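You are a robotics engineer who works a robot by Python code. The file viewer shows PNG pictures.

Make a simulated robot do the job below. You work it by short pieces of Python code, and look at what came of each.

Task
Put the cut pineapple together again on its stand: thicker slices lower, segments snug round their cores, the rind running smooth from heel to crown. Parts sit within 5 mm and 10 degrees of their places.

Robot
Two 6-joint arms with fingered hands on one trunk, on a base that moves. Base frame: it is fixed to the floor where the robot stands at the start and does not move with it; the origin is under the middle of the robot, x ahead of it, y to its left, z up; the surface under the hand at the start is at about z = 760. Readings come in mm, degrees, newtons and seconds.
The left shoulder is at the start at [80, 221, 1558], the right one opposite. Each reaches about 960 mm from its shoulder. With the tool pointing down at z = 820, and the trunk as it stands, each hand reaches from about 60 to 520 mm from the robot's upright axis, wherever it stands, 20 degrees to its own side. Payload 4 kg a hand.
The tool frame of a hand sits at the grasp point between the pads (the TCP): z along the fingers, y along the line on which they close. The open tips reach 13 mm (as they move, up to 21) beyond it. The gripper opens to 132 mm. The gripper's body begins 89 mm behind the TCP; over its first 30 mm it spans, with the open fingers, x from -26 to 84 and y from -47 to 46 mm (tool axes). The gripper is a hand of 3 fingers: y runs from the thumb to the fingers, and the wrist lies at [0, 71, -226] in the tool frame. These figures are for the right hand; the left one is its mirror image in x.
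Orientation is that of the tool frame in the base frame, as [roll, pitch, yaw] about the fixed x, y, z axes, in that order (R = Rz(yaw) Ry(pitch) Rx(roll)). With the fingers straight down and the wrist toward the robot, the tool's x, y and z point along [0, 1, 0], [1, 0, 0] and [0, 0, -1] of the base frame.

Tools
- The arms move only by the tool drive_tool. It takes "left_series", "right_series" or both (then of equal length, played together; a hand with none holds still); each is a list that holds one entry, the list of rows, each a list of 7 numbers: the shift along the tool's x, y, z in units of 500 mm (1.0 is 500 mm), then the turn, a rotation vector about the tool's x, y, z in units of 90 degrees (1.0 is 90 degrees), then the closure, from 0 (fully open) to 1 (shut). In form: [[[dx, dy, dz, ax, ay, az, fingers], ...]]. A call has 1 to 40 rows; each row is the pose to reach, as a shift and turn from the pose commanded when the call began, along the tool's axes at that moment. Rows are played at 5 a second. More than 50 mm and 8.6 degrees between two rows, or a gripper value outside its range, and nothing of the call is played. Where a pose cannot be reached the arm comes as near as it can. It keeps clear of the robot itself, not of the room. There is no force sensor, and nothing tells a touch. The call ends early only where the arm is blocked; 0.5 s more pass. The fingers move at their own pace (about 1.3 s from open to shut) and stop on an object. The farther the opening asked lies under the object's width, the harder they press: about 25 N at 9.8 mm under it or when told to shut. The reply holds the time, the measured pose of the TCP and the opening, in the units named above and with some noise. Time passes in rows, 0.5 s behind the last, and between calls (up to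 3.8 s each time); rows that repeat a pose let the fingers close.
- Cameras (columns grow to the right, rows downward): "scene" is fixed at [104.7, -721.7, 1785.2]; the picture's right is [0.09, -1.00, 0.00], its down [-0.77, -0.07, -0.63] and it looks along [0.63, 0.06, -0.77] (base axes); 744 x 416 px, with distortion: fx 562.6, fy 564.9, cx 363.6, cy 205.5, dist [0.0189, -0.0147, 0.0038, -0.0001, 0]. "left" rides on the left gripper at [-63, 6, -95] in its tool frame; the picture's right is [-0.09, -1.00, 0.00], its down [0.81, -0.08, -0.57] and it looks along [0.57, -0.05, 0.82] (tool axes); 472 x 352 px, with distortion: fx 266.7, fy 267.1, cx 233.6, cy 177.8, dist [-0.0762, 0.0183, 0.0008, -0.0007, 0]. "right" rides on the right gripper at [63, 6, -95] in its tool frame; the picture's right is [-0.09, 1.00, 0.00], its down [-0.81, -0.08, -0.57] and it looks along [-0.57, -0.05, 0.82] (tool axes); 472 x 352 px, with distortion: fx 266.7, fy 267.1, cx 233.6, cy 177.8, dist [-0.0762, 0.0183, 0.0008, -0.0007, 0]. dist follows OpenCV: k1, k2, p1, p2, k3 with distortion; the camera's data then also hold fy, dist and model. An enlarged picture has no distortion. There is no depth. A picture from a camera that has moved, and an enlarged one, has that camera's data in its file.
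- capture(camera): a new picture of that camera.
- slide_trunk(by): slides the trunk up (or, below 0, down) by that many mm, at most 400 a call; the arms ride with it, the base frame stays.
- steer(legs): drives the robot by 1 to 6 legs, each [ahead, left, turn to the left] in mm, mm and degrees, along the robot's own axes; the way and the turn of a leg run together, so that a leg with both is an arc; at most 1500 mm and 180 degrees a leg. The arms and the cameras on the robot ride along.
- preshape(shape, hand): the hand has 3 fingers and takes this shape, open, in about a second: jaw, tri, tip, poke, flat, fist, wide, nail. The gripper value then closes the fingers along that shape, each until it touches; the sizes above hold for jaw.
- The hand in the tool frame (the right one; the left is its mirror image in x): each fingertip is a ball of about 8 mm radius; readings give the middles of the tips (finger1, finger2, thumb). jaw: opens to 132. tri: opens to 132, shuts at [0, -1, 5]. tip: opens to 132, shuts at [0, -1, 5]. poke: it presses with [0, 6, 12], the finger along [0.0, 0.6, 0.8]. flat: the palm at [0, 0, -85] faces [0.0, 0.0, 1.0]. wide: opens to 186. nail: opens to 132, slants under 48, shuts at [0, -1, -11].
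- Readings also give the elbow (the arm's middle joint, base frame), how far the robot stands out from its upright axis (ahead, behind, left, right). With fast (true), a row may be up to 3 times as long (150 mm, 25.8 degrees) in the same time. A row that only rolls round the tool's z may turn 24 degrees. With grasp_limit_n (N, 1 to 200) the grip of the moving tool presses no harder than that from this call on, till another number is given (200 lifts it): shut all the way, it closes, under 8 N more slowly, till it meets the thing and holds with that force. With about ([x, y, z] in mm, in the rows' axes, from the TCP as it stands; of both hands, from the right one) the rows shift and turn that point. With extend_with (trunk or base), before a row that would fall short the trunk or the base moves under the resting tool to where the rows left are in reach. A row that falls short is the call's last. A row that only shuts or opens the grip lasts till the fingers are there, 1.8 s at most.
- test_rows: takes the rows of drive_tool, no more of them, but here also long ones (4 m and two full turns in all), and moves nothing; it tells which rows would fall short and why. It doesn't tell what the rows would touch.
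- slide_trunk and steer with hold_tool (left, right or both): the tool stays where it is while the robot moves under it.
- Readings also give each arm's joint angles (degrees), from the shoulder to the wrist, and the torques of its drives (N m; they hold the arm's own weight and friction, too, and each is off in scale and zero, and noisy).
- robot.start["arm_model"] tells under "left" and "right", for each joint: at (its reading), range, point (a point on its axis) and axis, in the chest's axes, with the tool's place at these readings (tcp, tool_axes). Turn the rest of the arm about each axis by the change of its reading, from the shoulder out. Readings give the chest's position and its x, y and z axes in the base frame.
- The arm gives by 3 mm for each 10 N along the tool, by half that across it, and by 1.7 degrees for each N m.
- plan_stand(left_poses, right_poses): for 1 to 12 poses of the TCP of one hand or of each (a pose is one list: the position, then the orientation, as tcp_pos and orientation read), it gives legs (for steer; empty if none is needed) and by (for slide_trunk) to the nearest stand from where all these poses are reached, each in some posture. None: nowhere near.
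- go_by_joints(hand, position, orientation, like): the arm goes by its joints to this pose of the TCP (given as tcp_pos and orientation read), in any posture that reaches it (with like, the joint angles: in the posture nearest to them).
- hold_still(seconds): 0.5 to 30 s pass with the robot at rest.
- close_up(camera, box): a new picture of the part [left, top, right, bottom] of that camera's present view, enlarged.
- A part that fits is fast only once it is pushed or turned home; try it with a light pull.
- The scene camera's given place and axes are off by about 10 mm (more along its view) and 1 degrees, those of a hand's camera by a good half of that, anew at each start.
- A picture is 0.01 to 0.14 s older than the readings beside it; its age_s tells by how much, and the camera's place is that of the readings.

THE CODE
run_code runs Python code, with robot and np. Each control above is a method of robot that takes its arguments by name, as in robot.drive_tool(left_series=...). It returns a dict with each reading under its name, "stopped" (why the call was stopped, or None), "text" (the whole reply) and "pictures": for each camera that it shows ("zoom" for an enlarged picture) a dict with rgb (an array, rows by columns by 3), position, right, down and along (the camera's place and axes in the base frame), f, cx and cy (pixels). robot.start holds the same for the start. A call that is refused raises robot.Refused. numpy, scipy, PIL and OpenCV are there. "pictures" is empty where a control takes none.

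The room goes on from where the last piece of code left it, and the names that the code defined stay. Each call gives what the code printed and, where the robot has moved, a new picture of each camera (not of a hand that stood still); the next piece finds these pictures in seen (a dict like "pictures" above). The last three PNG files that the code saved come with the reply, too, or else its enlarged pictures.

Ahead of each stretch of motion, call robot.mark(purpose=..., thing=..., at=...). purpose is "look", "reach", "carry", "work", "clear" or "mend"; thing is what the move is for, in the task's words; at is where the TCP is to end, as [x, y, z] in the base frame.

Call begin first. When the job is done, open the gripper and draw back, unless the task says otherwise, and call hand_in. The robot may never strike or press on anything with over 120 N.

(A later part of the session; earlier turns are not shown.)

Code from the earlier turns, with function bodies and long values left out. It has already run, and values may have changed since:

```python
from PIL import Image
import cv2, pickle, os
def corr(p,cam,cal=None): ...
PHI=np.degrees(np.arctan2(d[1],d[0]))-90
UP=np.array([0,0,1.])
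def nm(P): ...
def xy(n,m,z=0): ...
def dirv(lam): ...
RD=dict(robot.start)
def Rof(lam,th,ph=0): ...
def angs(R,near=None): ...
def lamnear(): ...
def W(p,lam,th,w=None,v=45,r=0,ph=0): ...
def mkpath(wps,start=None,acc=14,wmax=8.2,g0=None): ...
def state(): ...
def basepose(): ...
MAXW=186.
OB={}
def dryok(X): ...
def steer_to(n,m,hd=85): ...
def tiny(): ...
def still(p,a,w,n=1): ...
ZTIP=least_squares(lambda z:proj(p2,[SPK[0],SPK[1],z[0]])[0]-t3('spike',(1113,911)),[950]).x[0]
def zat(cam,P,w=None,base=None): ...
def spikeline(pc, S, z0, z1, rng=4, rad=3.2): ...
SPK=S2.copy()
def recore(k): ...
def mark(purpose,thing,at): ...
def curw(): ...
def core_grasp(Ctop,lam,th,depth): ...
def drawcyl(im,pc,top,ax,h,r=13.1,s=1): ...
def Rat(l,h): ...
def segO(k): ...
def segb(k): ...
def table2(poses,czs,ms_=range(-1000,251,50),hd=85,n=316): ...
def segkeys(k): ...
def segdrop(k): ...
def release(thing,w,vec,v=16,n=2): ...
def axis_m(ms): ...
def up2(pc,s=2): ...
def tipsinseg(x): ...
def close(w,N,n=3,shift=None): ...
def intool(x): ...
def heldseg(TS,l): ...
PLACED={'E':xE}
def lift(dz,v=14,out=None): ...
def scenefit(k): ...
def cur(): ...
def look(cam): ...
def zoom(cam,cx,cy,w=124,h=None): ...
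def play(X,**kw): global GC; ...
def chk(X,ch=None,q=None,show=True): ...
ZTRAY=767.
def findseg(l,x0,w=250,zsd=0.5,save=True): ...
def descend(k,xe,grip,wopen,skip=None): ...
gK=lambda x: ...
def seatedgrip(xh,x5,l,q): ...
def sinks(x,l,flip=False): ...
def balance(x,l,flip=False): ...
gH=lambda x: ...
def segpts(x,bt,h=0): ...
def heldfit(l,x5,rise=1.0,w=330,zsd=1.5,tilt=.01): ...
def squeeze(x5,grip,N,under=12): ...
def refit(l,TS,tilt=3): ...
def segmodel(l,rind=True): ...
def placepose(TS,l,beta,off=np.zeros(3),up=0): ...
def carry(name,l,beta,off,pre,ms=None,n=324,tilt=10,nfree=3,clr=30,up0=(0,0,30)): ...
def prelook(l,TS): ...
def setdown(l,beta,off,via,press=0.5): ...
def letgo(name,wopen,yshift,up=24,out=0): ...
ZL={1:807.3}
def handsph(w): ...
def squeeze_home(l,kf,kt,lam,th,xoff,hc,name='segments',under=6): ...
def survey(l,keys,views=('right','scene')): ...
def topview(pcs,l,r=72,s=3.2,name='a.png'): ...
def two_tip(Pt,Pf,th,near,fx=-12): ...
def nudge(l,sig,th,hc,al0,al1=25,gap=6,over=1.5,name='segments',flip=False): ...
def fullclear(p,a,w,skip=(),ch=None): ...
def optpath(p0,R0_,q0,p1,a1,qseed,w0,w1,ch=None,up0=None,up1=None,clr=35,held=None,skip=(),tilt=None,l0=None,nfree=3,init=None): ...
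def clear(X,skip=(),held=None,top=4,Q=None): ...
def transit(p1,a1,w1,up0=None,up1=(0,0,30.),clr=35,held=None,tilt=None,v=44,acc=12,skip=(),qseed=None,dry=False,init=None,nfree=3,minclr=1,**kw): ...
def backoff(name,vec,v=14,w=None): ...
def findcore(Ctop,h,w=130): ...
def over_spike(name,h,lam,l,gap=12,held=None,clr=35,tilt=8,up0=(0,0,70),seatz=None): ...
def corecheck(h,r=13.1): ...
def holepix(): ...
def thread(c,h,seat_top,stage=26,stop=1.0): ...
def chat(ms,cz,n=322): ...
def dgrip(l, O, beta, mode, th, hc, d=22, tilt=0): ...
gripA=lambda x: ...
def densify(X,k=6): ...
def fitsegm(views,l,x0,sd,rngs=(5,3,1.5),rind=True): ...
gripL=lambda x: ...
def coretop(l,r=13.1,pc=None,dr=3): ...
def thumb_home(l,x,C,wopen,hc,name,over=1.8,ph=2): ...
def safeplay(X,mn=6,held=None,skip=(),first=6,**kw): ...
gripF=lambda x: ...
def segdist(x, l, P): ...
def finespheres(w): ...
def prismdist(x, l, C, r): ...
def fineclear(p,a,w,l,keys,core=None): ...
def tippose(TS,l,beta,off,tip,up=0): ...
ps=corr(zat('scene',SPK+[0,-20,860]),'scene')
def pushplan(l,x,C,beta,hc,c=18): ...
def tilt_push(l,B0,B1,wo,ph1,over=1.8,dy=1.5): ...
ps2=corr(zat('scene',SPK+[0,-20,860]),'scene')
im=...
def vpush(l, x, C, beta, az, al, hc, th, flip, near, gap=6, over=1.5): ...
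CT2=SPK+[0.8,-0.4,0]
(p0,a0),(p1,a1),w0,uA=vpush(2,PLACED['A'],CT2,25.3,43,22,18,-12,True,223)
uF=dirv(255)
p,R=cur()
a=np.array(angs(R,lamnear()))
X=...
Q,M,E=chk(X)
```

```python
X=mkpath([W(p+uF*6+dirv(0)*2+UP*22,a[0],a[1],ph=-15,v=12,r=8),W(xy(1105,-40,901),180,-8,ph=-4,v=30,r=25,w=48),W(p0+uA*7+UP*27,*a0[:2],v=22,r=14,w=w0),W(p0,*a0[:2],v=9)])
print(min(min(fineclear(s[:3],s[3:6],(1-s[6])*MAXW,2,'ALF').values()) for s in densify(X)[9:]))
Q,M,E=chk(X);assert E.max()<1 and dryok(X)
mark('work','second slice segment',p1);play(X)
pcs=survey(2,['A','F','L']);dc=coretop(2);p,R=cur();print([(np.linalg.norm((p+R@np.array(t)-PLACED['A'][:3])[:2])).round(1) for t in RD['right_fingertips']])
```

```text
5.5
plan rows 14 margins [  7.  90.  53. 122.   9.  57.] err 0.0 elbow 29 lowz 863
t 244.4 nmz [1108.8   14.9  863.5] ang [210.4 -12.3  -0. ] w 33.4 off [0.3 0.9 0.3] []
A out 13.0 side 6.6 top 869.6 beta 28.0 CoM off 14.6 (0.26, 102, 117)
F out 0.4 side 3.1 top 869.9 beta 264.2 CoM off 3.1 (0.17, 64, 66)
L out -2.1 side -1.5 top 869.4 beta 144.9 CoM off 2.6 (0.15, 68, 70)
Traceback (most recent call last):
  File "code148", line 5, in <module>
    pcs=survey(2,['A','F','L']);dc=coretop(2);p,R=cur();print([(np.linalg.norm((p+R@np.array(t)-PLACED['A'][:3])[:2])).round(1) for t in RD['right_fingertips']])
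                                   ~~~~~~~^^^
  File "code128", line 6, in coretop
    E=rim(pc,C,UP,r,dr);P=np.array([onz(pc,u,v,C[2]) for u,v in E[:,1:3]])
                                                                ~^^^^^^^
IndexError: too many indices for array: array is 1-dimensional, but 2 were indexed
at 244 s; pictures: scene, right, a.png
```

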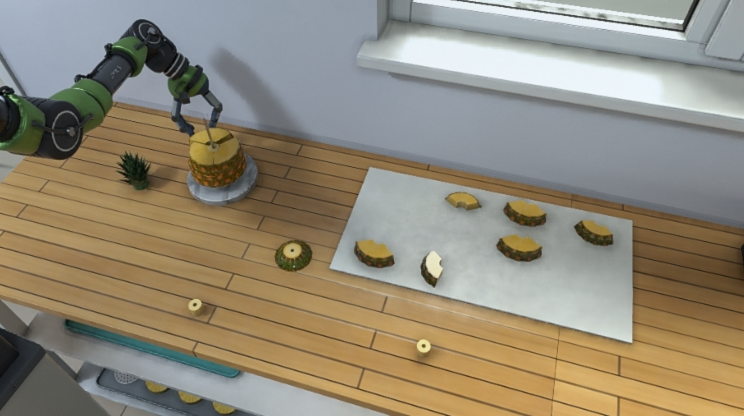

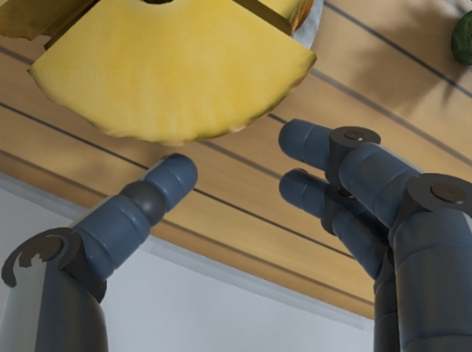

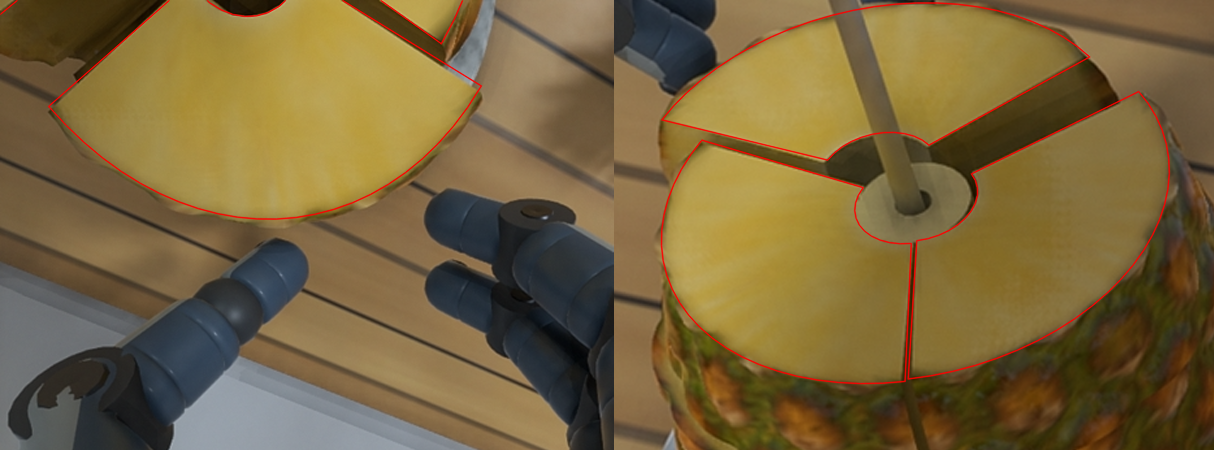

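```python
(p0,a0),(p1,a1),w0,uA=vpush(2,PLACED['A'],CT2,25.0,43,22,18,-12,True,223,over=1.6)
X=mkpath([W(p1+uA*16,*(a0*.8+a1*.2)[:2],v=5),W(p1+uA*4,*a1[:2],v=4),W(p1,*a1[:2],v=1.8)]);Q,M,E=chk(X);assert E.max()<1 and fineclear(p1,a1,w0,2,'LF')['spike']>8
play(X)
PLACED['A'][:4]=[*CT2[:2],ZL[3],25]
pcs=survey(2,['A','F','L'],views=('scene',));dcs=coretop(2,pc=pcs[0])
```

```text
plan rows 8 margins [ 26.  93.  52. 122.  34.  58.] err 0.0 elbow 97 lowz 863
t 246.5 nmz [1101.1   -8.1  862.8] ang [207.6 -12.    0.1] w 34.3 off [ 0.1 -0.4 -0.3] []
A out -0.0 side 1.7 top 869.9 beta 23.3 CoM off 1.7 (0.26, 49, 61)
F out 0.5 side 3.0 top 869.9 beta 264.2 CoM off 3.0 (0.19, 64, 66)
L out -0.1 side 0.2 top 869.9 beta 145.5 CoM off 0.2 (0.21, 62, 66)
core top - SPK [1.4 0.2] inliers 78 120
at 247 s; pictures: scene, right, a.png, b.png
```

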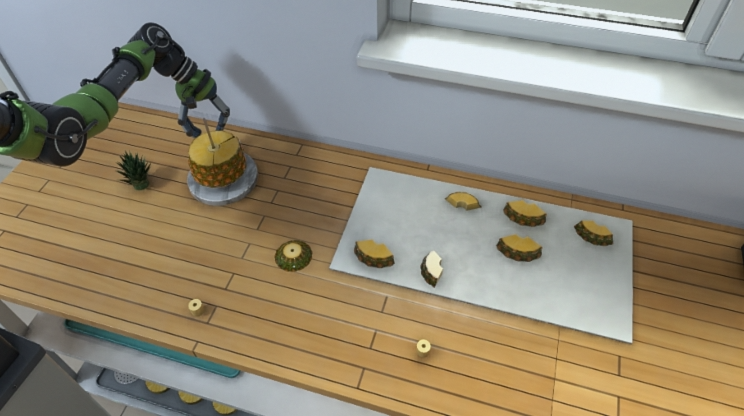

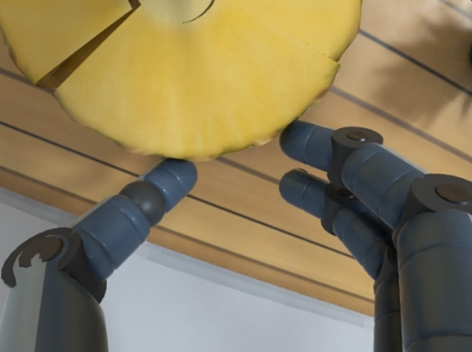

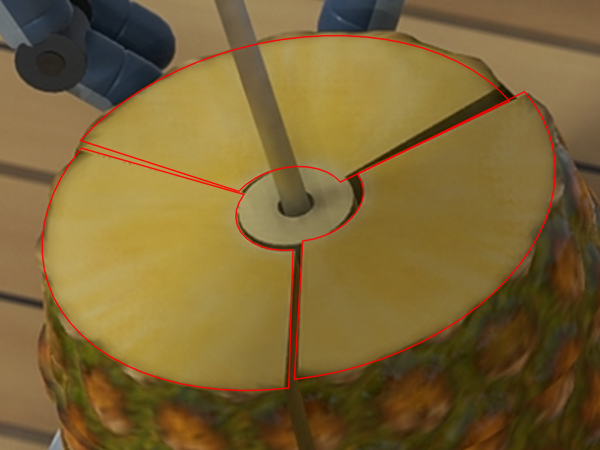

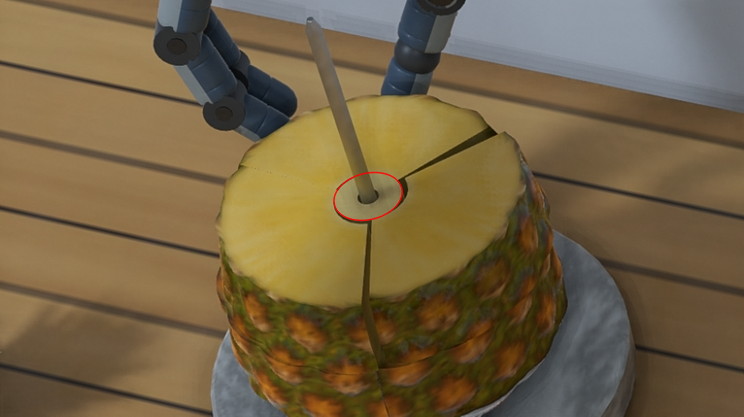

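```python
backoff('second slice segment',uA*9+UP*40,v=14)
pcs=survey(2,['A','F','L'])
for k in 'AFL': segdrop(k)
OB['stack']=(*SPK[:2],65,ZL[3]);OB.pop('core')
C3=recore('c3');print(C3,nm(C3));C4=recore('c4');print(C4,nm(C4))
P={}
for lam in (130,150,180,210,240):
  for th in (0,10):
    P['%d/%d'%(lam,th)]=(core_grasp(C3,lam,th,8),np.array([lam,th,0]))
table2(P,(1410,1450),range(-600,101,50),n=323)
P={}
for lam in (150,180,210,240):
    P['s%d'%(lam)]=(core_grasp(SPK+[0,0,ZL[4]],lam,0,8),np.array([lam,0,0]));P['top%d'%(lam)]=(core_grasp(SPK+[0,0,ZTIP+10],lam,0,8),np.array([lam,0,0]))
for b in (98,218,338):
    p,a,w=dgrip(3,SPK+[0,0,ZL[3]],b,'a',6,15,22,2);P['a%d'%b]=(p,a)
table2(P,(1410,1450),range(-600,101,50),n=323)
P={}
for k in 'IGC':
    p,a,w=dgrip(3,segO(k),segb(k),'a',6,15,22,2);P[k]=(p,a)
table2(P,(1410,1450),range(-950,-249,50),n=323)
```

```text
t 247.9 nmz [1106.     0.3  902.2] ang [207.7 -11.9   0.1] w 34.3 off [ 0.4  0.7 -0.6] []
A out 0.0 side 1.7 top 869.9 beta 23.1 CoM off 1.7 (0.24, 104, 127)
F out 0.4 side 3.7 top 870.0 beta 263.7 CoM off 3.7 (0.15, 84, 88)
L out -0.2 side -0.3 top 869.3 beta 145.1 CoM off 0.4 (0.22, 72, 85)
[ 645.4 -316.6  785.9] [ 700.3 -162.3  785.9]
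[ 584.1 -779.6  782.3] [ 745.4 -627.2  782.3]
ms from range(-600, 101, 50) cz (1410, 1450)
  130/0    66666666666#111 | #666666666##111
  130/10   66666666666#111 | #666666666##111
  150/0    6666666666##111 | 666666666###111
  150/10   666666666e##111 | #66666666e##111
  180/0    66666666ee##111 | 6666666eee##111
  180/10   66666666ee#1111 | #666666eee#1111
  210/0    666666eeee#1111 | ######eeee#1111
  210/10   #666#eeeee#1111 | ######eeee#1111
  240/0    #####eeeee#1111 | #####eeeee#1111
  240/10   #####eeee#11111 | #####eeee#11111
ms from range(-600, 101, 50) cz (1410, 1450)
  s150     .....666666666# | ......6666666##
  top150   ....66666666666 | .....6666666666
  s180     .....6666###### | .....##########
  top180   ....66666666### | ....6666666####
  s210     ....########### | ....###########
  top210   ...############ | ...############
  s240     ...############ | ...############
  top240   ..############# | ..#############
  a98      .....66666666## | ......66666####
  a218     ########777##11 | .#######777##11
  a338     .....###6666666 | ......####66666
ms from range(-950, -249, 50) cz (1410, 1450)
  I        ############111 | .###########111
  G        #######171111.. | #######17111...
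  C        ########11..... | ########1......
at 248 s; pictures: scene, right, a.png
```

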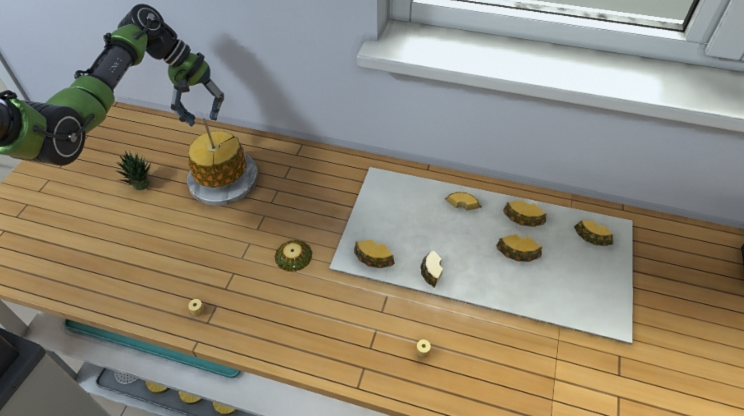

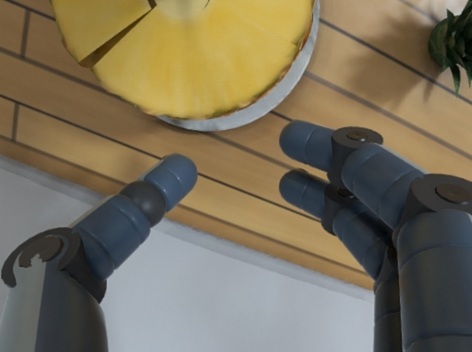

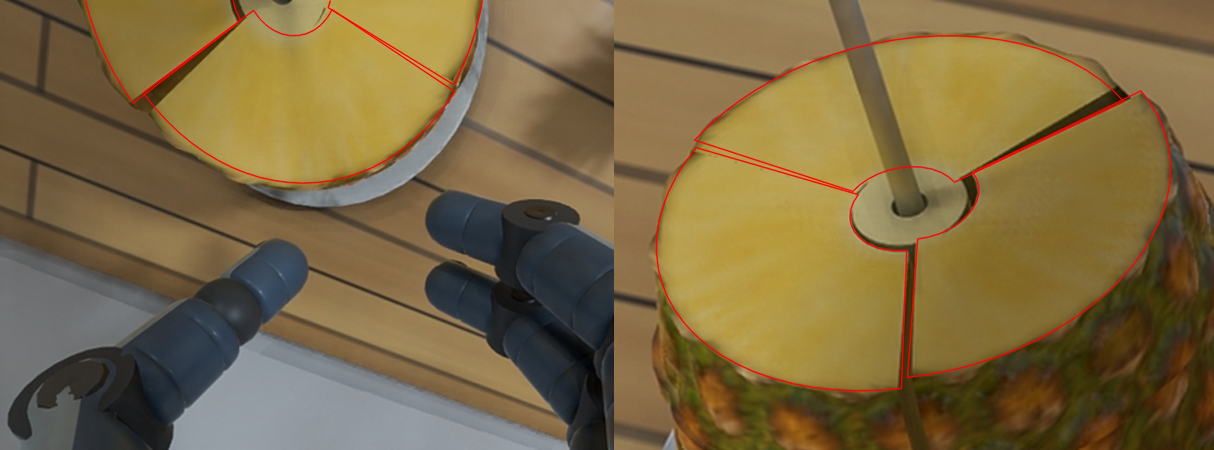

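```python
ps=corr(zat('scene',SPK+[0,0,865],100),'scene');pr=corr(zat('right',SPK+dirv(20)*30+[0,0,870],330),'right')
topview([ps,pr],2,r=70,s=5)
```

```text
at 248 s; pictures: a.png
```

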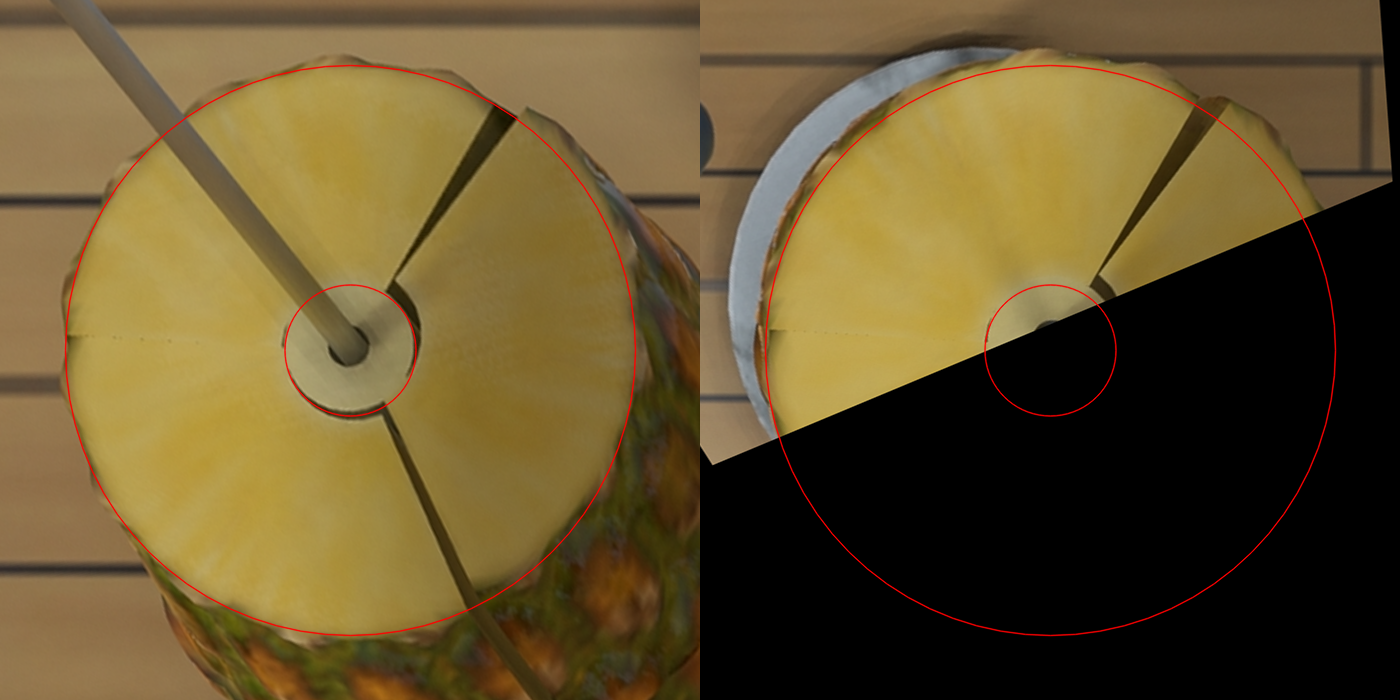

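```python
gp=core_grasp(C3,180,4,8);ga=np.array([180,4,0.]);MS=-75
print([fullclear(gp+[0,0,h],ga,48,skip=('c3',),ch=chat(MS,1449))[1:] for h in (0,40,70)])
d=xy(323,axis_m(MS))-np.r_[basepose()[0],0]
X=transit(gp+[0,0,42]-d,ga,48,up0=(*(dirv(80)[:2]*20),15),up1=None,clr=35,nfree=3,dry=True);clear(densify(X)[6:])
X_c3=X
```

```text
[(460, 15.0), (422, 15.0), (394, 15.0)]
plan rows 14 margins [ 15.  28.  23. 119.  14.  53.] err 0.1 elbow 53 lowz 825
   clear stack:25@0/12 crown:35@5/6 spike:36@3/16 table:47@13/0
   1103,7,907 208/-11/0 | 1059,32,923 210/-5/2 | 976,50,933 205/-2/3 | 901,24,900 193/-3/4 | 833,-17,864 188/-1/2 | 752,-39,851 186/4/-1 | 706,-43,831 181/4/-1
   clear stack:25@0/12 spike:34@16/16 crown:35@31/6 table:47@78/0
at 248 s; pictures: none, as the robot has not moved
```

```python
mark('reach','third core',gp);safeplay(X_c3,20);steer_to(323,axis_m(MS));print(gp-cur()[0])
Cc,pc=findcore(C3,25.3);state()
```

```text
plan rows 14 margins [ 15.  28.  23. 119.  14.  53.] err 0.1 elbow 53 lowz 825
   clear stack:25@0/12 spike:34@16/16 crown:35@31/6 table:47@78/0 wall:70@0/28
   clear stack:31@0/12
t 251.1 nmz [701.  -43.8 824.3] ang [179.9   4.4  -0.2] w 47.0 off [-0.4  0.4 -0.6] []
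base [ 325.2 -135.2] 84.9 t 253.1 None []
[ -1.7  -0.6 -41.4]
core [ 646.2 -316.9  785.9] moved [ 0.8 -0.3  0. ] [51.3 58.2]
t 253.1 tcp [ 646.8 -315.9  824.3] nm [ 701.5 -161.4] ang [179.7   4.2  -0.1] w 46.9 q [ 93. -38. 121. -40. -76. -89.] chest [ 326.4 -131.3 1448.6] stopped None
at 253 s; pictures: scene, right, left, a.png
```

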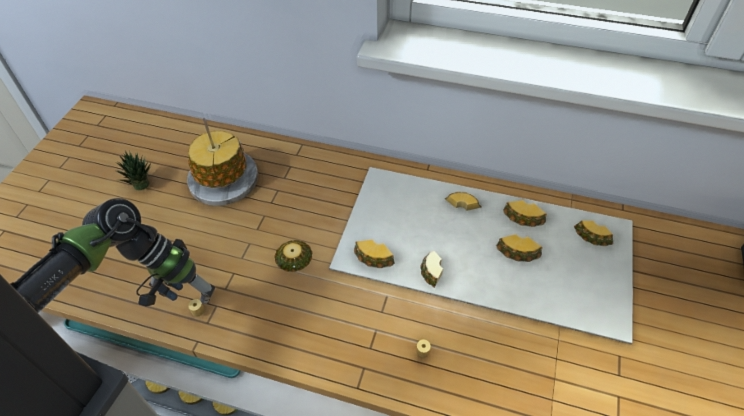

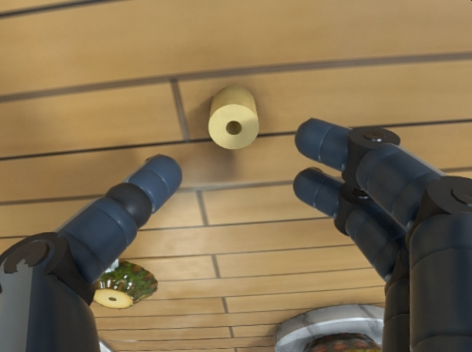

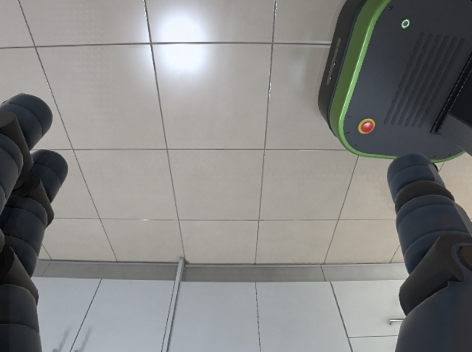

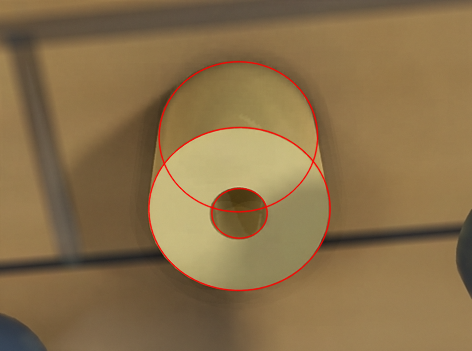

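```python
ga=np.array([180,4,0.]);gp=core_grasp(Cc,180,4,9)-Rof(*ga)[:,1]*1.3
X=mkpath([W(gp+[0,0,24],180,4,v=14,r=8),W(gp,180,4,v=10)]);Q,M,E=chk(X);clear(X,skip=('c3',));assert E.max()<1;play(X)
Cc2,pc=findcore(Cc,25.3,w=160);p,R=cur();sh=(core_grasp(Cc2,180,4,9)-R[:,1]*1.3-p)*[1,1,0];print(sh);assert np.linalg.norm(sh)<3.5
close(15,6,n=3,shift=sh)
Cc3,pc=findcore(Cc2,25.3,w=160); p,R=cur(); CT=R.T@(Cc3-p); AX=R.T@UP; ag=np.array(angs(R,lamnear())); print(CT,AX,ag)
```

```text
plan rows 5 margins [ 15.  28.  28. 122.  39.  85.] err 0.0 elbow 69 lowz 782
   clear table:4@4/0 cap:155@4/16 stand:247@4/8 stack:263@0/10
t 254.5 nmz [ 701.1 -163.5  782. ] ang [180.1   4.   -0.1] w 46.9 off [0.3 0.2 0.1] []
core [ 646.3 -316.5  785.9] moved [0.1 0.4 0. ] [48.3 61.9]
[-0.2  0.2 -0. ]
t 256.0 nmz [ 700.9 -163.2  781.9] ang [180.2   4.1  -0.2] w 18.1 off [ 0.1  0.1 -0. ] []
[[11.9, 17.1, 5.2], [-11.8, 16.9, 5.3], [0.2, -18.2, 4.2]]
core [ 647.2 -315.5  785.9] moved [0.9 0.9 0. ] [48.7 61.7]
[-1.2  2.3 -3.9] [-0.1  0.  -1. ] [180.2   4.1  -0.2]
at 256 s; pictures: scene, right, a.png
```

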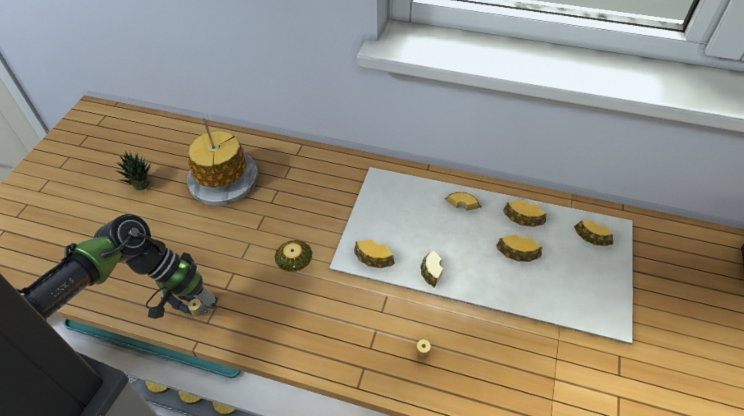

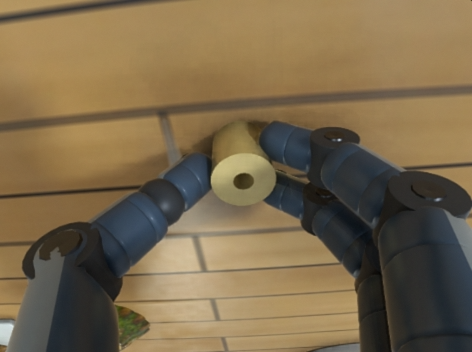

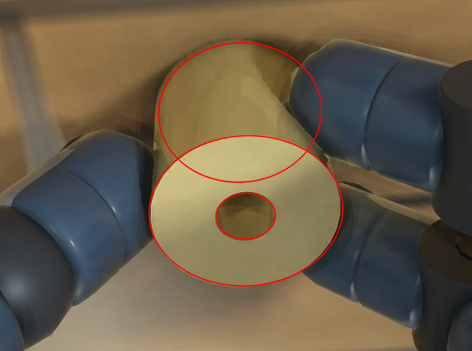

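```python
OB.pop('c3');h3=25.3
over_spike('third core',h3,218,3,gap=12,up0=(0,0,60))
print(holepix()[0],CT,RD['right_gripper_width']);zs,zr=corecheck(h3)
```

```text
plan rows 15 margins [ 15.  30.  29. 123.  21.  46.] err 0.1 elbow 51 lowz 789
   clear table:3@0/30 spike:7@14/30 stack:66@9/30 cap:126@4/14
   703,-163,789 180/4/-0 | 735,-158,818 184/4/-0 | 799,-140,847 191/4/-0 | 860,-120,884 197/4/-0 | 918,-101,927 204/4/-0 | 977,-80,966 211/4/-0 | 1028,-60,994 216/4/-0 | 1046,-53,993 218/4/-0
t 260.2 nmz [1047.   -55.   992.7] ang [217.8   4.   -0.1] w 18.0 off [ 0.2 -1.8 -0.5] []
[-1.   2.  -3.7] [-1.2  2.3 -3.9] 18.0
scene spike [0.3 6. ] model bottom lateral 1.7
right spike [0.4 5.8] model bottom lateral 1.7
model bottom - spike [ 0.2 -1.8]
at 260 s; pictures: scene, right, a.png
```

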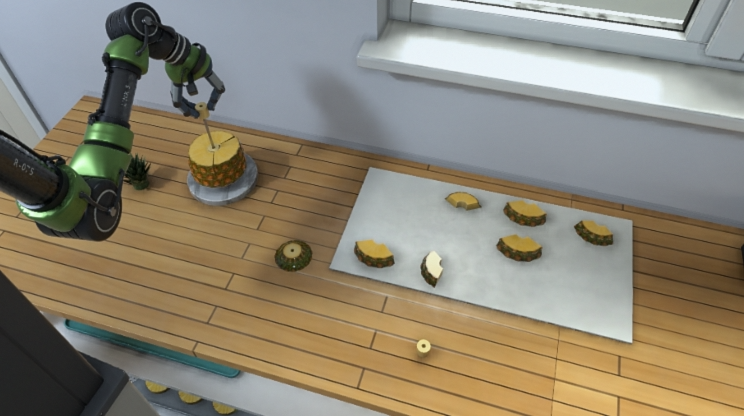

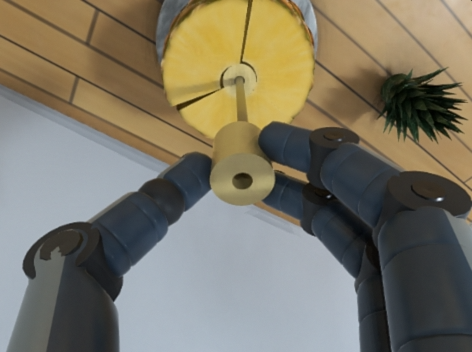

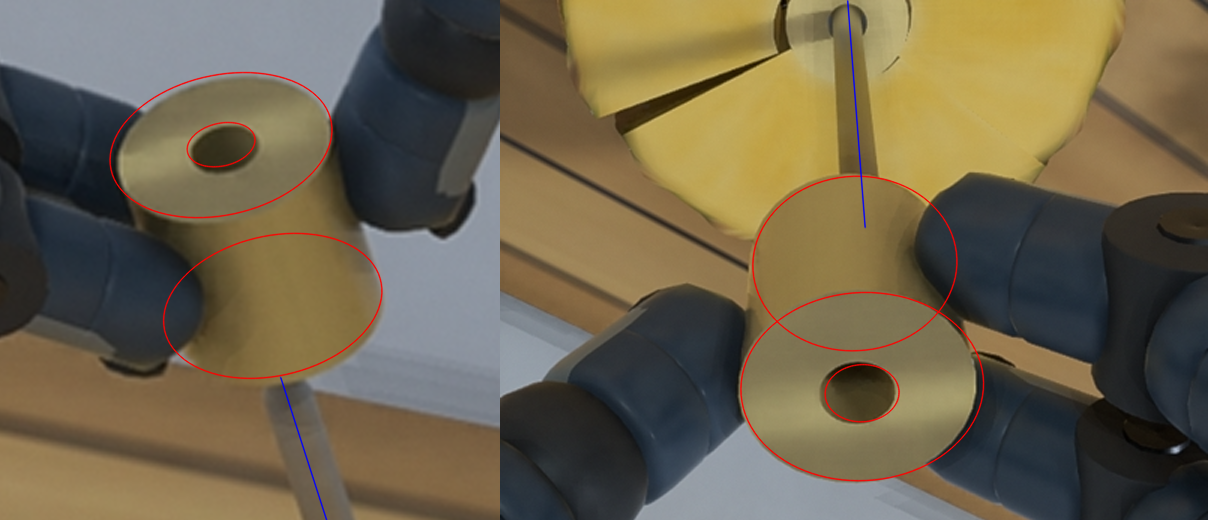

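```python
ok=thread([-0.2,1.7,0],h3,ZL[3]+h3,stage=26,stop=0.3);print(ok)
p,R=cur();top=p+R@CT;print(top-SPK,holepix()[0])
zs=zat('scene',SPK+[0,0,885]);zr=zat('right',top-[0,0,15],250);ims=[]
for z,c in ((zs,'scene'),(zr,'right')):
    pc=corr(z,c);s=1.6 if c=='scene' else 1.4;im=up2(pc,s);drawcyl(im,pc,SPK+[0,0,ZL[3]+h3],UP,h3,13.1,s=s);ims.append(im[:480] if c=='right' else im[90:570,250:950])
Image.fromarray(np.hstack(ims)).save('a.png')
```

```text
t 261.8 nmz [1046.5  -53.6  967. ] ang [217.7   4.   -0.1] w 18.7 off [ 0.  -0.2  0.3] []
shift in hand [ 0.2 -0.1  0.1] [[11.9, 17.1, 5.2], [-11.4, 16.1, 3.3], [0.5, -17.6, 3.5]]
plan rows 8 margins [ 31.  76.  46. 131.  27.  49.] err 0.0 elbow 88 lowz 891
   clear spike:4@0/6 stack:7@0/0 stand:96@0/0 crown:99@0/10
t 263.8 nmz [1046.9  -53.8  892.3] ang [217.8   3.9  -0.1] w 18.8 off [ 0.3 -0.2  0.9] []
True
[  0.4  -0.5 896.3] [-1.4  1.7 -4. ]
at 264 s; pictures: scene, right, b.png, a.png
```

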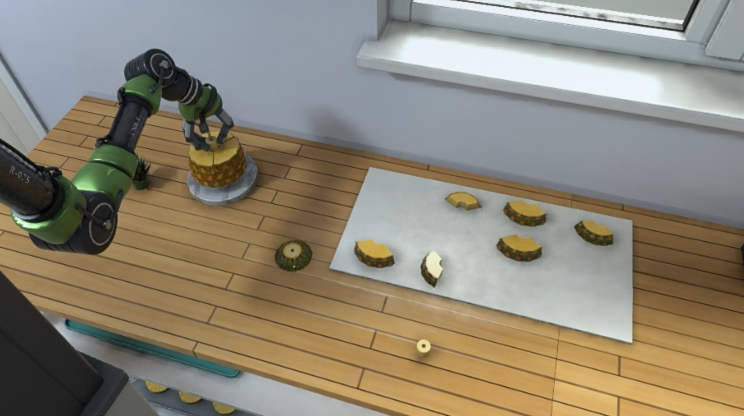

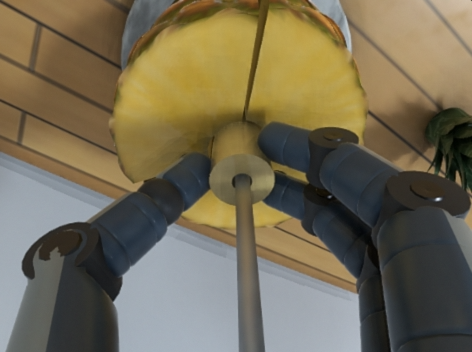

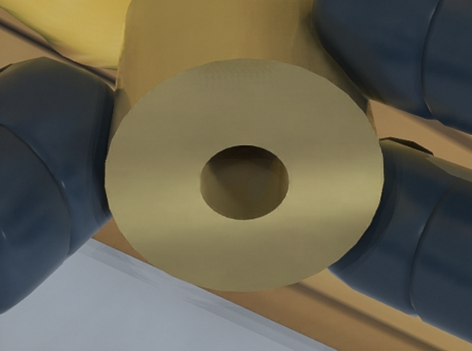

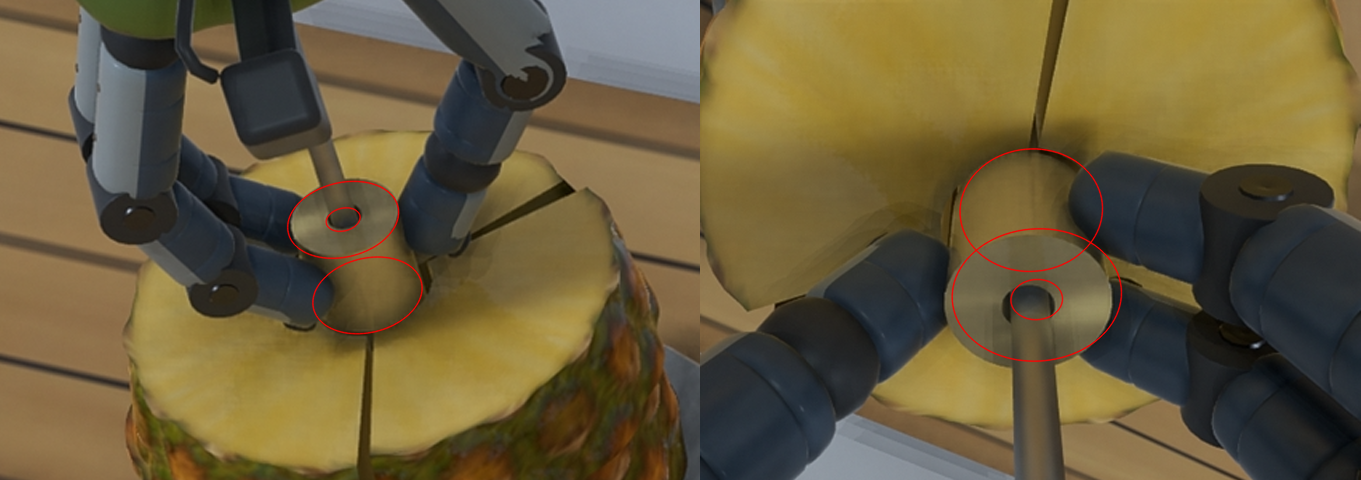

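```python
p,R=cur();release('third core',46,UP*26+dirv(218)*24);OB['core']=(*SPK[:2],13.5,ZL[4])
gripI=lambda x:dgrip(3,np.r_[x[:2],ZTRAY],x[3],'a',6,14,19,3)
xs,q=scenefit('I');gp,ga,gw=gripI(xs);MS=-415;print(nm(gp),ga,gw,fullclear(gp,ga,gw+24,skip=segkeys('I'),ch=chat(MS,1449)),fullclear(gp+[0,0,45],ga,gw+24,ch=chat(MS,1449)))
d=xy(323,axis_m(MS))-np.r_[basepose()[0],0]
X=transit(gp+[0,0,42]-d,ga,gw+24,up0=(*(dirv(218)[:2]*30),5),up1=None,clr=30,nfree=3,dry=True);clear(densify(X)[6:])
Y=np.array([np.r_[gp+[0,0,42]-d*t,ga,X[-1,6]] for t in np.linspace(1,0,60)]);c=clear(Y,top=6);tiny()
```

```text
plan rows 6 margins [ 30.  73.  48. 131.  33.  50.] err 0.0 elbow 82 lowz 892
   clear stack:13@0/0 spike:16@1/6 stand:101@0/0 crown:104@0/8
t 266.5 nmz [1028.2  -68.   918.1] ang [217.8   4.   -0.1] w 45.8 off [ 0.3  0.5 -0.3] []
scene check I (0.13, 66, 66) [ 1.3 -0.4 -0.  -0.4]
[ 923.3 -478.2  787.8] [232.3   6.   -3. ] 52.43028324846641 ([(61, 'J2', 14), (63, 'J4', 14), (67, 'J0', 14)], 535, 14.0) ([(31, 'I0', 12), (31, 'I1', 12), (33, 'I2', 6)], 499, 14.0)
plan rows 7 margins [ 14.  56.  39. 132.  33.  27.] err 0.0 elbow 64 lowz 830
   clear core:21@0/6 spike:23@0/6 stack:30@2/12 table:51@6/12
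   1022,-74,919 218/4/-0 | 980,-105,906 224/5/-2 | 941,-129,851 230/6/-3 | 925,-138,830 232/6/-3
   clear core:21@0/6 spike:23@0/6 stack:29@10/12 table:51@36/12
   clear I0:23@53/12 I2:25@50/12 I1:28@58/12 I4:28@48/12 I3:33@59/12 cap:37@25/0
at 266 s; pictures: scene, right, none.png
```

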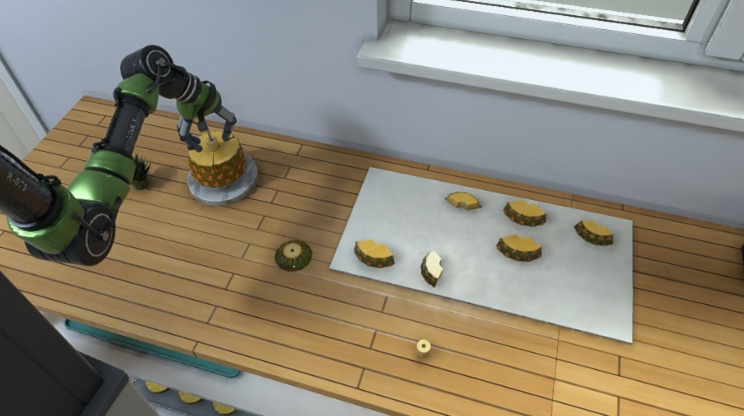

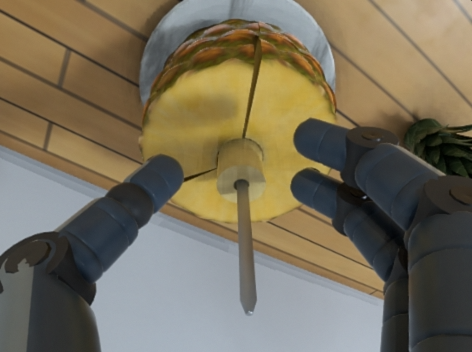

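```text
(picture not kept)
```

```python
mark('reach','third slice segment',gp);safeplay(X,15);steer_to(323,axis_m(MS));print(gp-cur()[0])
xe,q=findseg(3,xs);Image.open('a.png').save('b.png');assert q[1]>50 and np.linalg.norm((xe-xs)[:2])<5
descend('I',xe,gripI,gw+24)
x5,q=findseg(3,xe,w=360);print(tipsinseg(x5));print(gripI(x5)[0]-cur()[0],gripI(x5)[1])
```

```text
plan rows 7 margins [ 14.  56.  39. 132.  33.  27.] err 0.0 elbow 64 lowz 830
   clear core:21@0/6 spike:23@0/6 stack:29@10/12 table:51@36/12 stand:61@30/12
   clear stack:30@1/12
t 268.3 nmz [ 924.7 -137.5  831.2] ang [232.5   5.9  -2.9] w 75.9 off [-0.3  0.2  1.4] []
base [ 324.  -472.5] 84.8 t 271.3 None []
[ -1.8  -2.3 -43.5]
seg [ 824.3 -681.3  791.9  172.3] (0.06, 65, 66) moved [ 1.3  1.2 -0.8 -0. ]
plan rows 5 margins [ 14.  56.  44. 148.  57.  28.] err 0.0 elbow 65 lowz 788
   clear table:9@4/12 J2:63@4/14 J4:64@4/14 J0:68@4/14
t 273.1 nmz [ 924.5 -477.1  787.4] ang [232.3   5.9  -2.9] w 75.6 off [ 0.1 -0.5 -0.4] []
seg [ 824.2 -681.4  791.5  172.2] (0.08, 65, 66) moved [-0.1 -0.1 -0.4 -0.1]
[[77.9, -8.6, -8.8], [66.5, -29.1, -5.7], [-8.7, 27.0, -9.9]]
[-0.2  0.4  0.4] [232.2   6.   -3. ]
at 273 s; pictures: scene, right, left, b.png, a.png
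```

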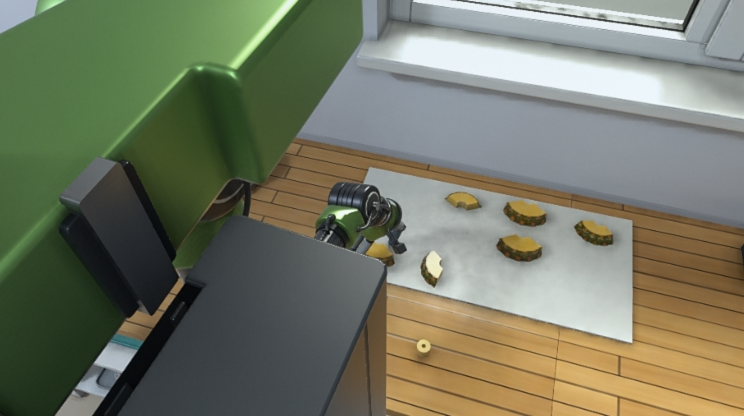

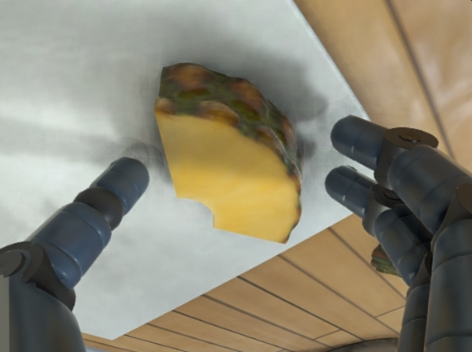

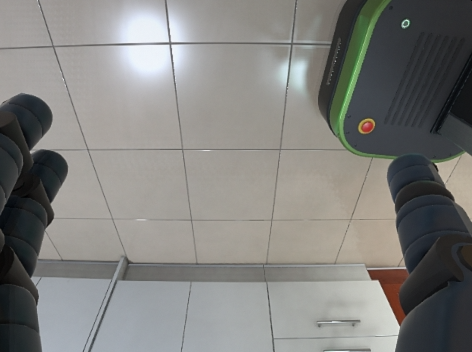

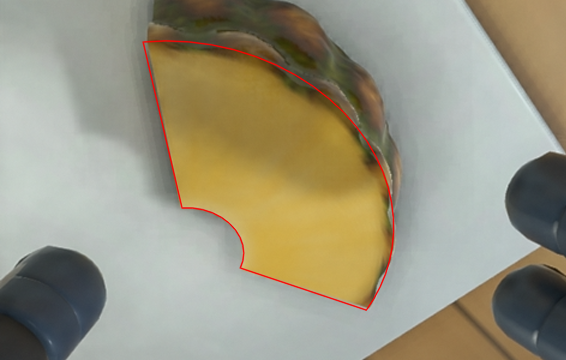

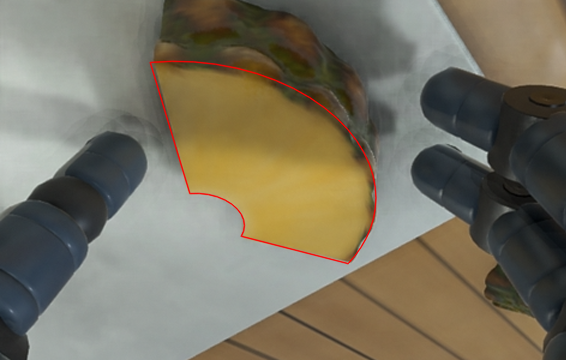

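```python
def squeeze(x5,grip,N,under=12,dz=0):
    gp,ga,gw=grip(x5);p,R=cur();a=np.array(angs(R,lamnear()));sh=(gp-p)*[1,1,0]+UP*dz;a[0]+=(ga[0]-a[0]+180)%360-180;print('shift',sh,'gw %.1f'%gw)
    assert np.linalg.norm(sh)<5
    play(np.vstack([still(p+sh,a,gw+7),still(p+sh,a,gw-under,3)]),grasp_limit_n=N);print(RD['right_fingertips'])
squeeze(x5,gripI,10,under=14,dz=-1.5)
x6,q=heldfit(3,x5,rise=0,w=380,zsd=0.8);TS=intool(x6);w6=RD['right_gripper_width'];segdrop('I')
BI=218;LOFF=60;offI=dirv(BI+30)*12.5
mark('carry','third slice segment',placepose(TS,3,BI,offI)[0]);play(lift(14,v=10))
x,q,pc=refit(3,TS);print(RD['right_fingertips'],w6,RD['right_gripper_width'])
p1,a1=placepose(TS,3,BI,offI);print(nm(p1),a1,fineclear(p1,a1,46,3,''),fullclear(p1,a1,46)[1:],fullclear(p1+UP*35,a1,46)[1:])
```

```text
shift [-0.2  0.4 -1.5] gw 52.4
t 274.5 nmz [ 924.3 -477.   785.8] ang [232.3   5.9  -3. ] w 46.9 off [ 0.  -0.3 -0.1] []
[[12.2, 28.1, 4.5], [-11.7, 31.2, 4.7], [0.2, -31.5, 2.9]]
held [ 823.7 -682.   791.7  170.5    0.     0.     3.1] (0.12, 64, 66) moved along x 0.8 y -0.1 up 0.2 yaw -1.7 tips [[62.6, 1.5, -10.2], [54.1, -20.9, -7.8], [4.3, 19.0, -10.4]]
t 275.4 nmz [ 924.3 -477.4  799.4] ang [232.3   5.8  -2.9] w 46.6 off [-0.1 -0.3 -0.4] []
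in hand change (tool) [-0.3 -0.2 -0.1] yaw,pitch,roll [-0.8  2.5  0.6] now tilt [2.6 0.6] sq 1.9 (0.05, 65, 66)
[[12.1, 26.5, 4.1], [-11.7, 31.2, 4.7], [0.2, -31.5, 2.9]] 46.9 46.6
[1018.6  -85.7  889.6] [279.8   5.9  -3. ] {'core': 7.7, 'floor': 5.0, 'spike': 16.5} (609, 22.0) (591, 21.0)
at 275 s; pictures: scene, right, a.png
```

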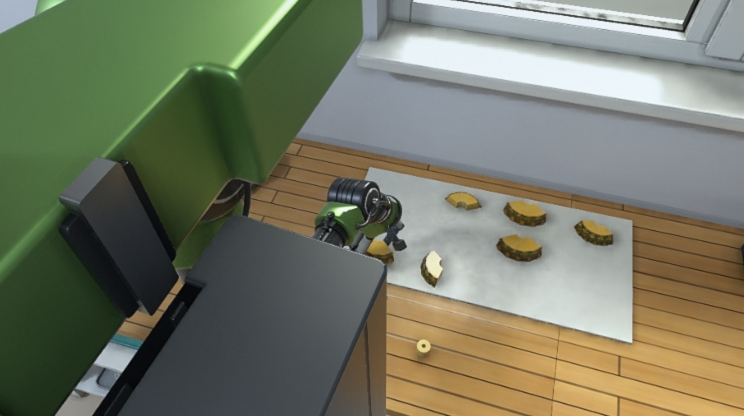

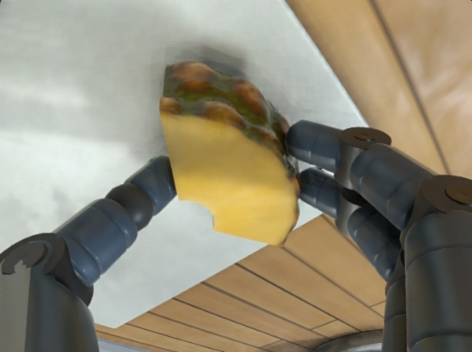

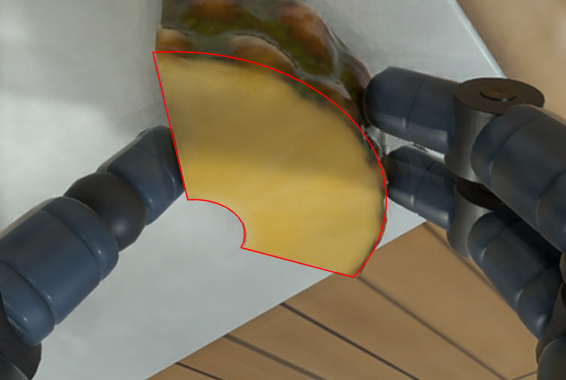

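```python
TS=intool(x);pre=dirv(BI+10)*10+UP*12
p2,a2=placepose(TS,3,BI,offI+pre*[1,1,0],pre[2])
X=transit(p2,a2,curw(),up0=(0,0,30),up1=pre/np.linalg.norm(pre)*25,clr=28,held=heldseg(TS,3),tilt=10,nfree=3,v=40,acc=10,dry=True)
safeplay(X,8,held=heldseg(TS,3))
x,sp,pc=prelook(3,TS);dc=coretop(3);print(RD['right_gripper_width'])
```

```text
plan rows 15 margins [ 15.  56.  46. 148.  45.  20.] err 0.0 elbow 62 lowz 806
   clear stack:12@14/29 core:16@14/13 table:21@0/31 spike:23@14/14
   926,-474,806 233/6/-3 | 937,-440,823 237/6/-3 | 954,-373,839 246/6/-3 | 972,-304,860 255/6/-3 | 988,-238,891 263/6/-3 | 999,-167,913 271/6/-4 | 1007,-112,912 278/5/-5 | 1012,-94,903 280/5/-6
plan rows 15 margins [ 15.  56.  46. 148.  45.  20.] err 0.0 elbow 62 lowz 806
   clear stack:12@84/29 core:16@84/13 table:21@0/31 spike:23@84/14 cap:49@22/33
   clear core:16@13/13
t 278.8 nmz [1013.4  -94.3  905.2] ang [280.    5.4  -5.2] w 46.0 off [ 1.5 -0.7  2.3] []
in hand change (tool) [ 0.1 -0.8  0.1] yaw,pitch,roll [ 0.4  0.1 -1.4] now tilt [ 0.5 -1.4] sq 2.1 (0.07, 65, 66)
spike lateral [1.  5.9]
core top - SPK [0.9 0.6] inliers 89 120
46.0
at 279 s; pictures: scene, right, a.png, b.png
```

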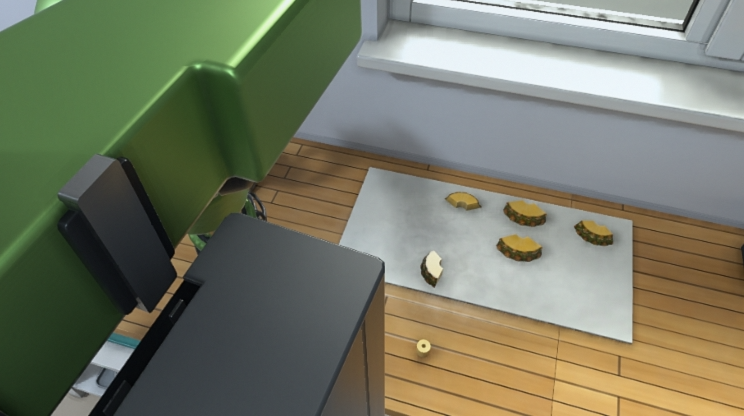

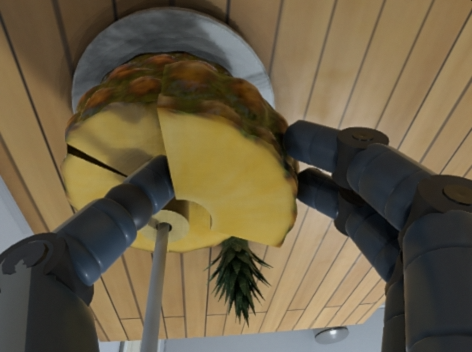

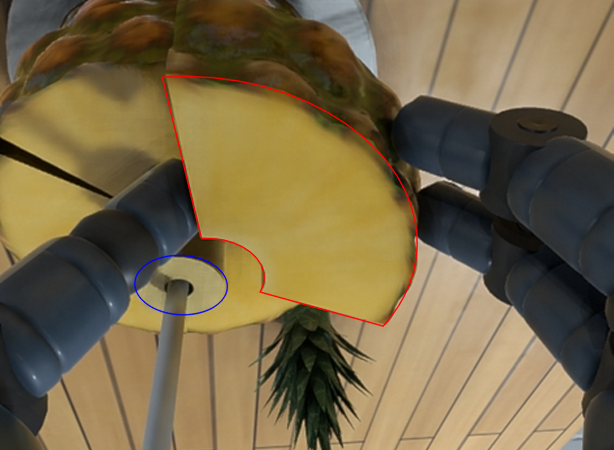

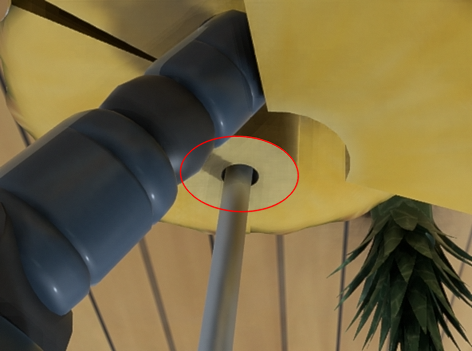

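```python
TS=intool(x);setdown(3,BI,offI+dc*.6,dirv(BI+10)*3+UP*4,press=0.4)
x,q,pc=refit(3,TS);print(x[:3]-SPK,x[3]);PLACED['I']=x.copy();PLACED['I'][4:]=0
letgo('third slice segment',68,0,up=30)
pcs=survey(3,['I'],views=('right',))
P={}
for k in 'GC':
    p,a,w=dgrip(3,segO(k),segb(k),'a',6,14,22,2);print(k,nm(p),[fullclear(p+UP*h,a,w+24,skip=segkeys(k),ch=chat(ms,1449)) for ms in (-650,-680) for h in (0,)])
p,a,w=dgrip(3,SPK+[0,0,ZL[3]],338,'a',6,14,22,2);print([(ms,fullclear(p+UP*h,a,w,ch=chat(ms,1449))[1:]) for ms in (-330,-300,-250,-200,-150) for h in (0,35)])
p,a,w=dgrip(3,SPK+[0,0,ZL[3]],338,'a',0,14,22,5);print([(ms,fullclear(p+UP*h,a,w,ch=chat(ms,1449))[1:]) for ms in (-400,-350,-300,-250,-200,-150) for h in (0,35)])
```

```text
plan rows 4 margins [ 58.  86.  68. 151.  49.  21.] err 0.0 elbow 172 lowz 891
t 279.9 nmz [1018.   -86.5  890.7] ang [279.9   4.   -5.1] w 46.0 off [-0.1 -0.5 -0.1] []
in hand change (tool) [-0.1 -0.1  0. ] yaw,pitch,roll [-0.1  0.5 -0.3] now tilt [ 0.4 -0.4] sq 1.9 (0.05, 65, 66)
[ -6.7 -10.3 894.9] -142.15768224120424
plan rows 6 margins [ 58.  88.  67. 151.  46.  20.] err 0.1 elbow 178 lowz 891
t 282.6 nmz [1017.3  -86.4  920.3] ang [279.9   4.   -5.2] w 66.6 off [-0.7  0.3 -0.4] []
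I out 10.6 side 6.9 top 895.1 beta -142.7 CoM off 12.7 (0.08, 66, 66)
G [1023.8 -781.2  787.2] [([(28, 'C1', 14), (32, 'C0', 14), (34, 'C3', 14)], 606, 6.0), ([(28, 'C1', 14), (32, 'C0', 14), (34, 'C3', 14)], 601, 9.0)]
C [1122.7 -780.5  787.2] [([(15, 'G0', 2), (21, 'G2', 2), (30, 'G1', 2)], 676, 10.0), ([(15, 'G0', 2), (21, 'G2', 2), (30, 'G1', 2)], 672, 13.0)]
[(-330, (713,)), (-330, (697, 13.0)), (-300, (703, 16.0)), (-300, (688, 10.0)), (-250, (690, 11.0)), (-250, (674, 5.0)), (-200, (681, 6.0)), (-200, (664, 1.0)), (-150, (674, 3.0)), (-150, (658, -3.0))]
[(-400, (713,)), (-400, (698, 22.0)), (-350, (693, 21.0)), (-350, (677, 16.0)), (-300, (677, 16.0)), (-300, (660, 11.0)), (-250, (663, 11.0)), (-250, (647, 6.0)), (-200, (654, 7.0)), (-200, (637, 2.0)), (-150, (648, 4.0)), (-150, (631, -1.0))]
at 283 s; pictures: scene, right, a.png
```

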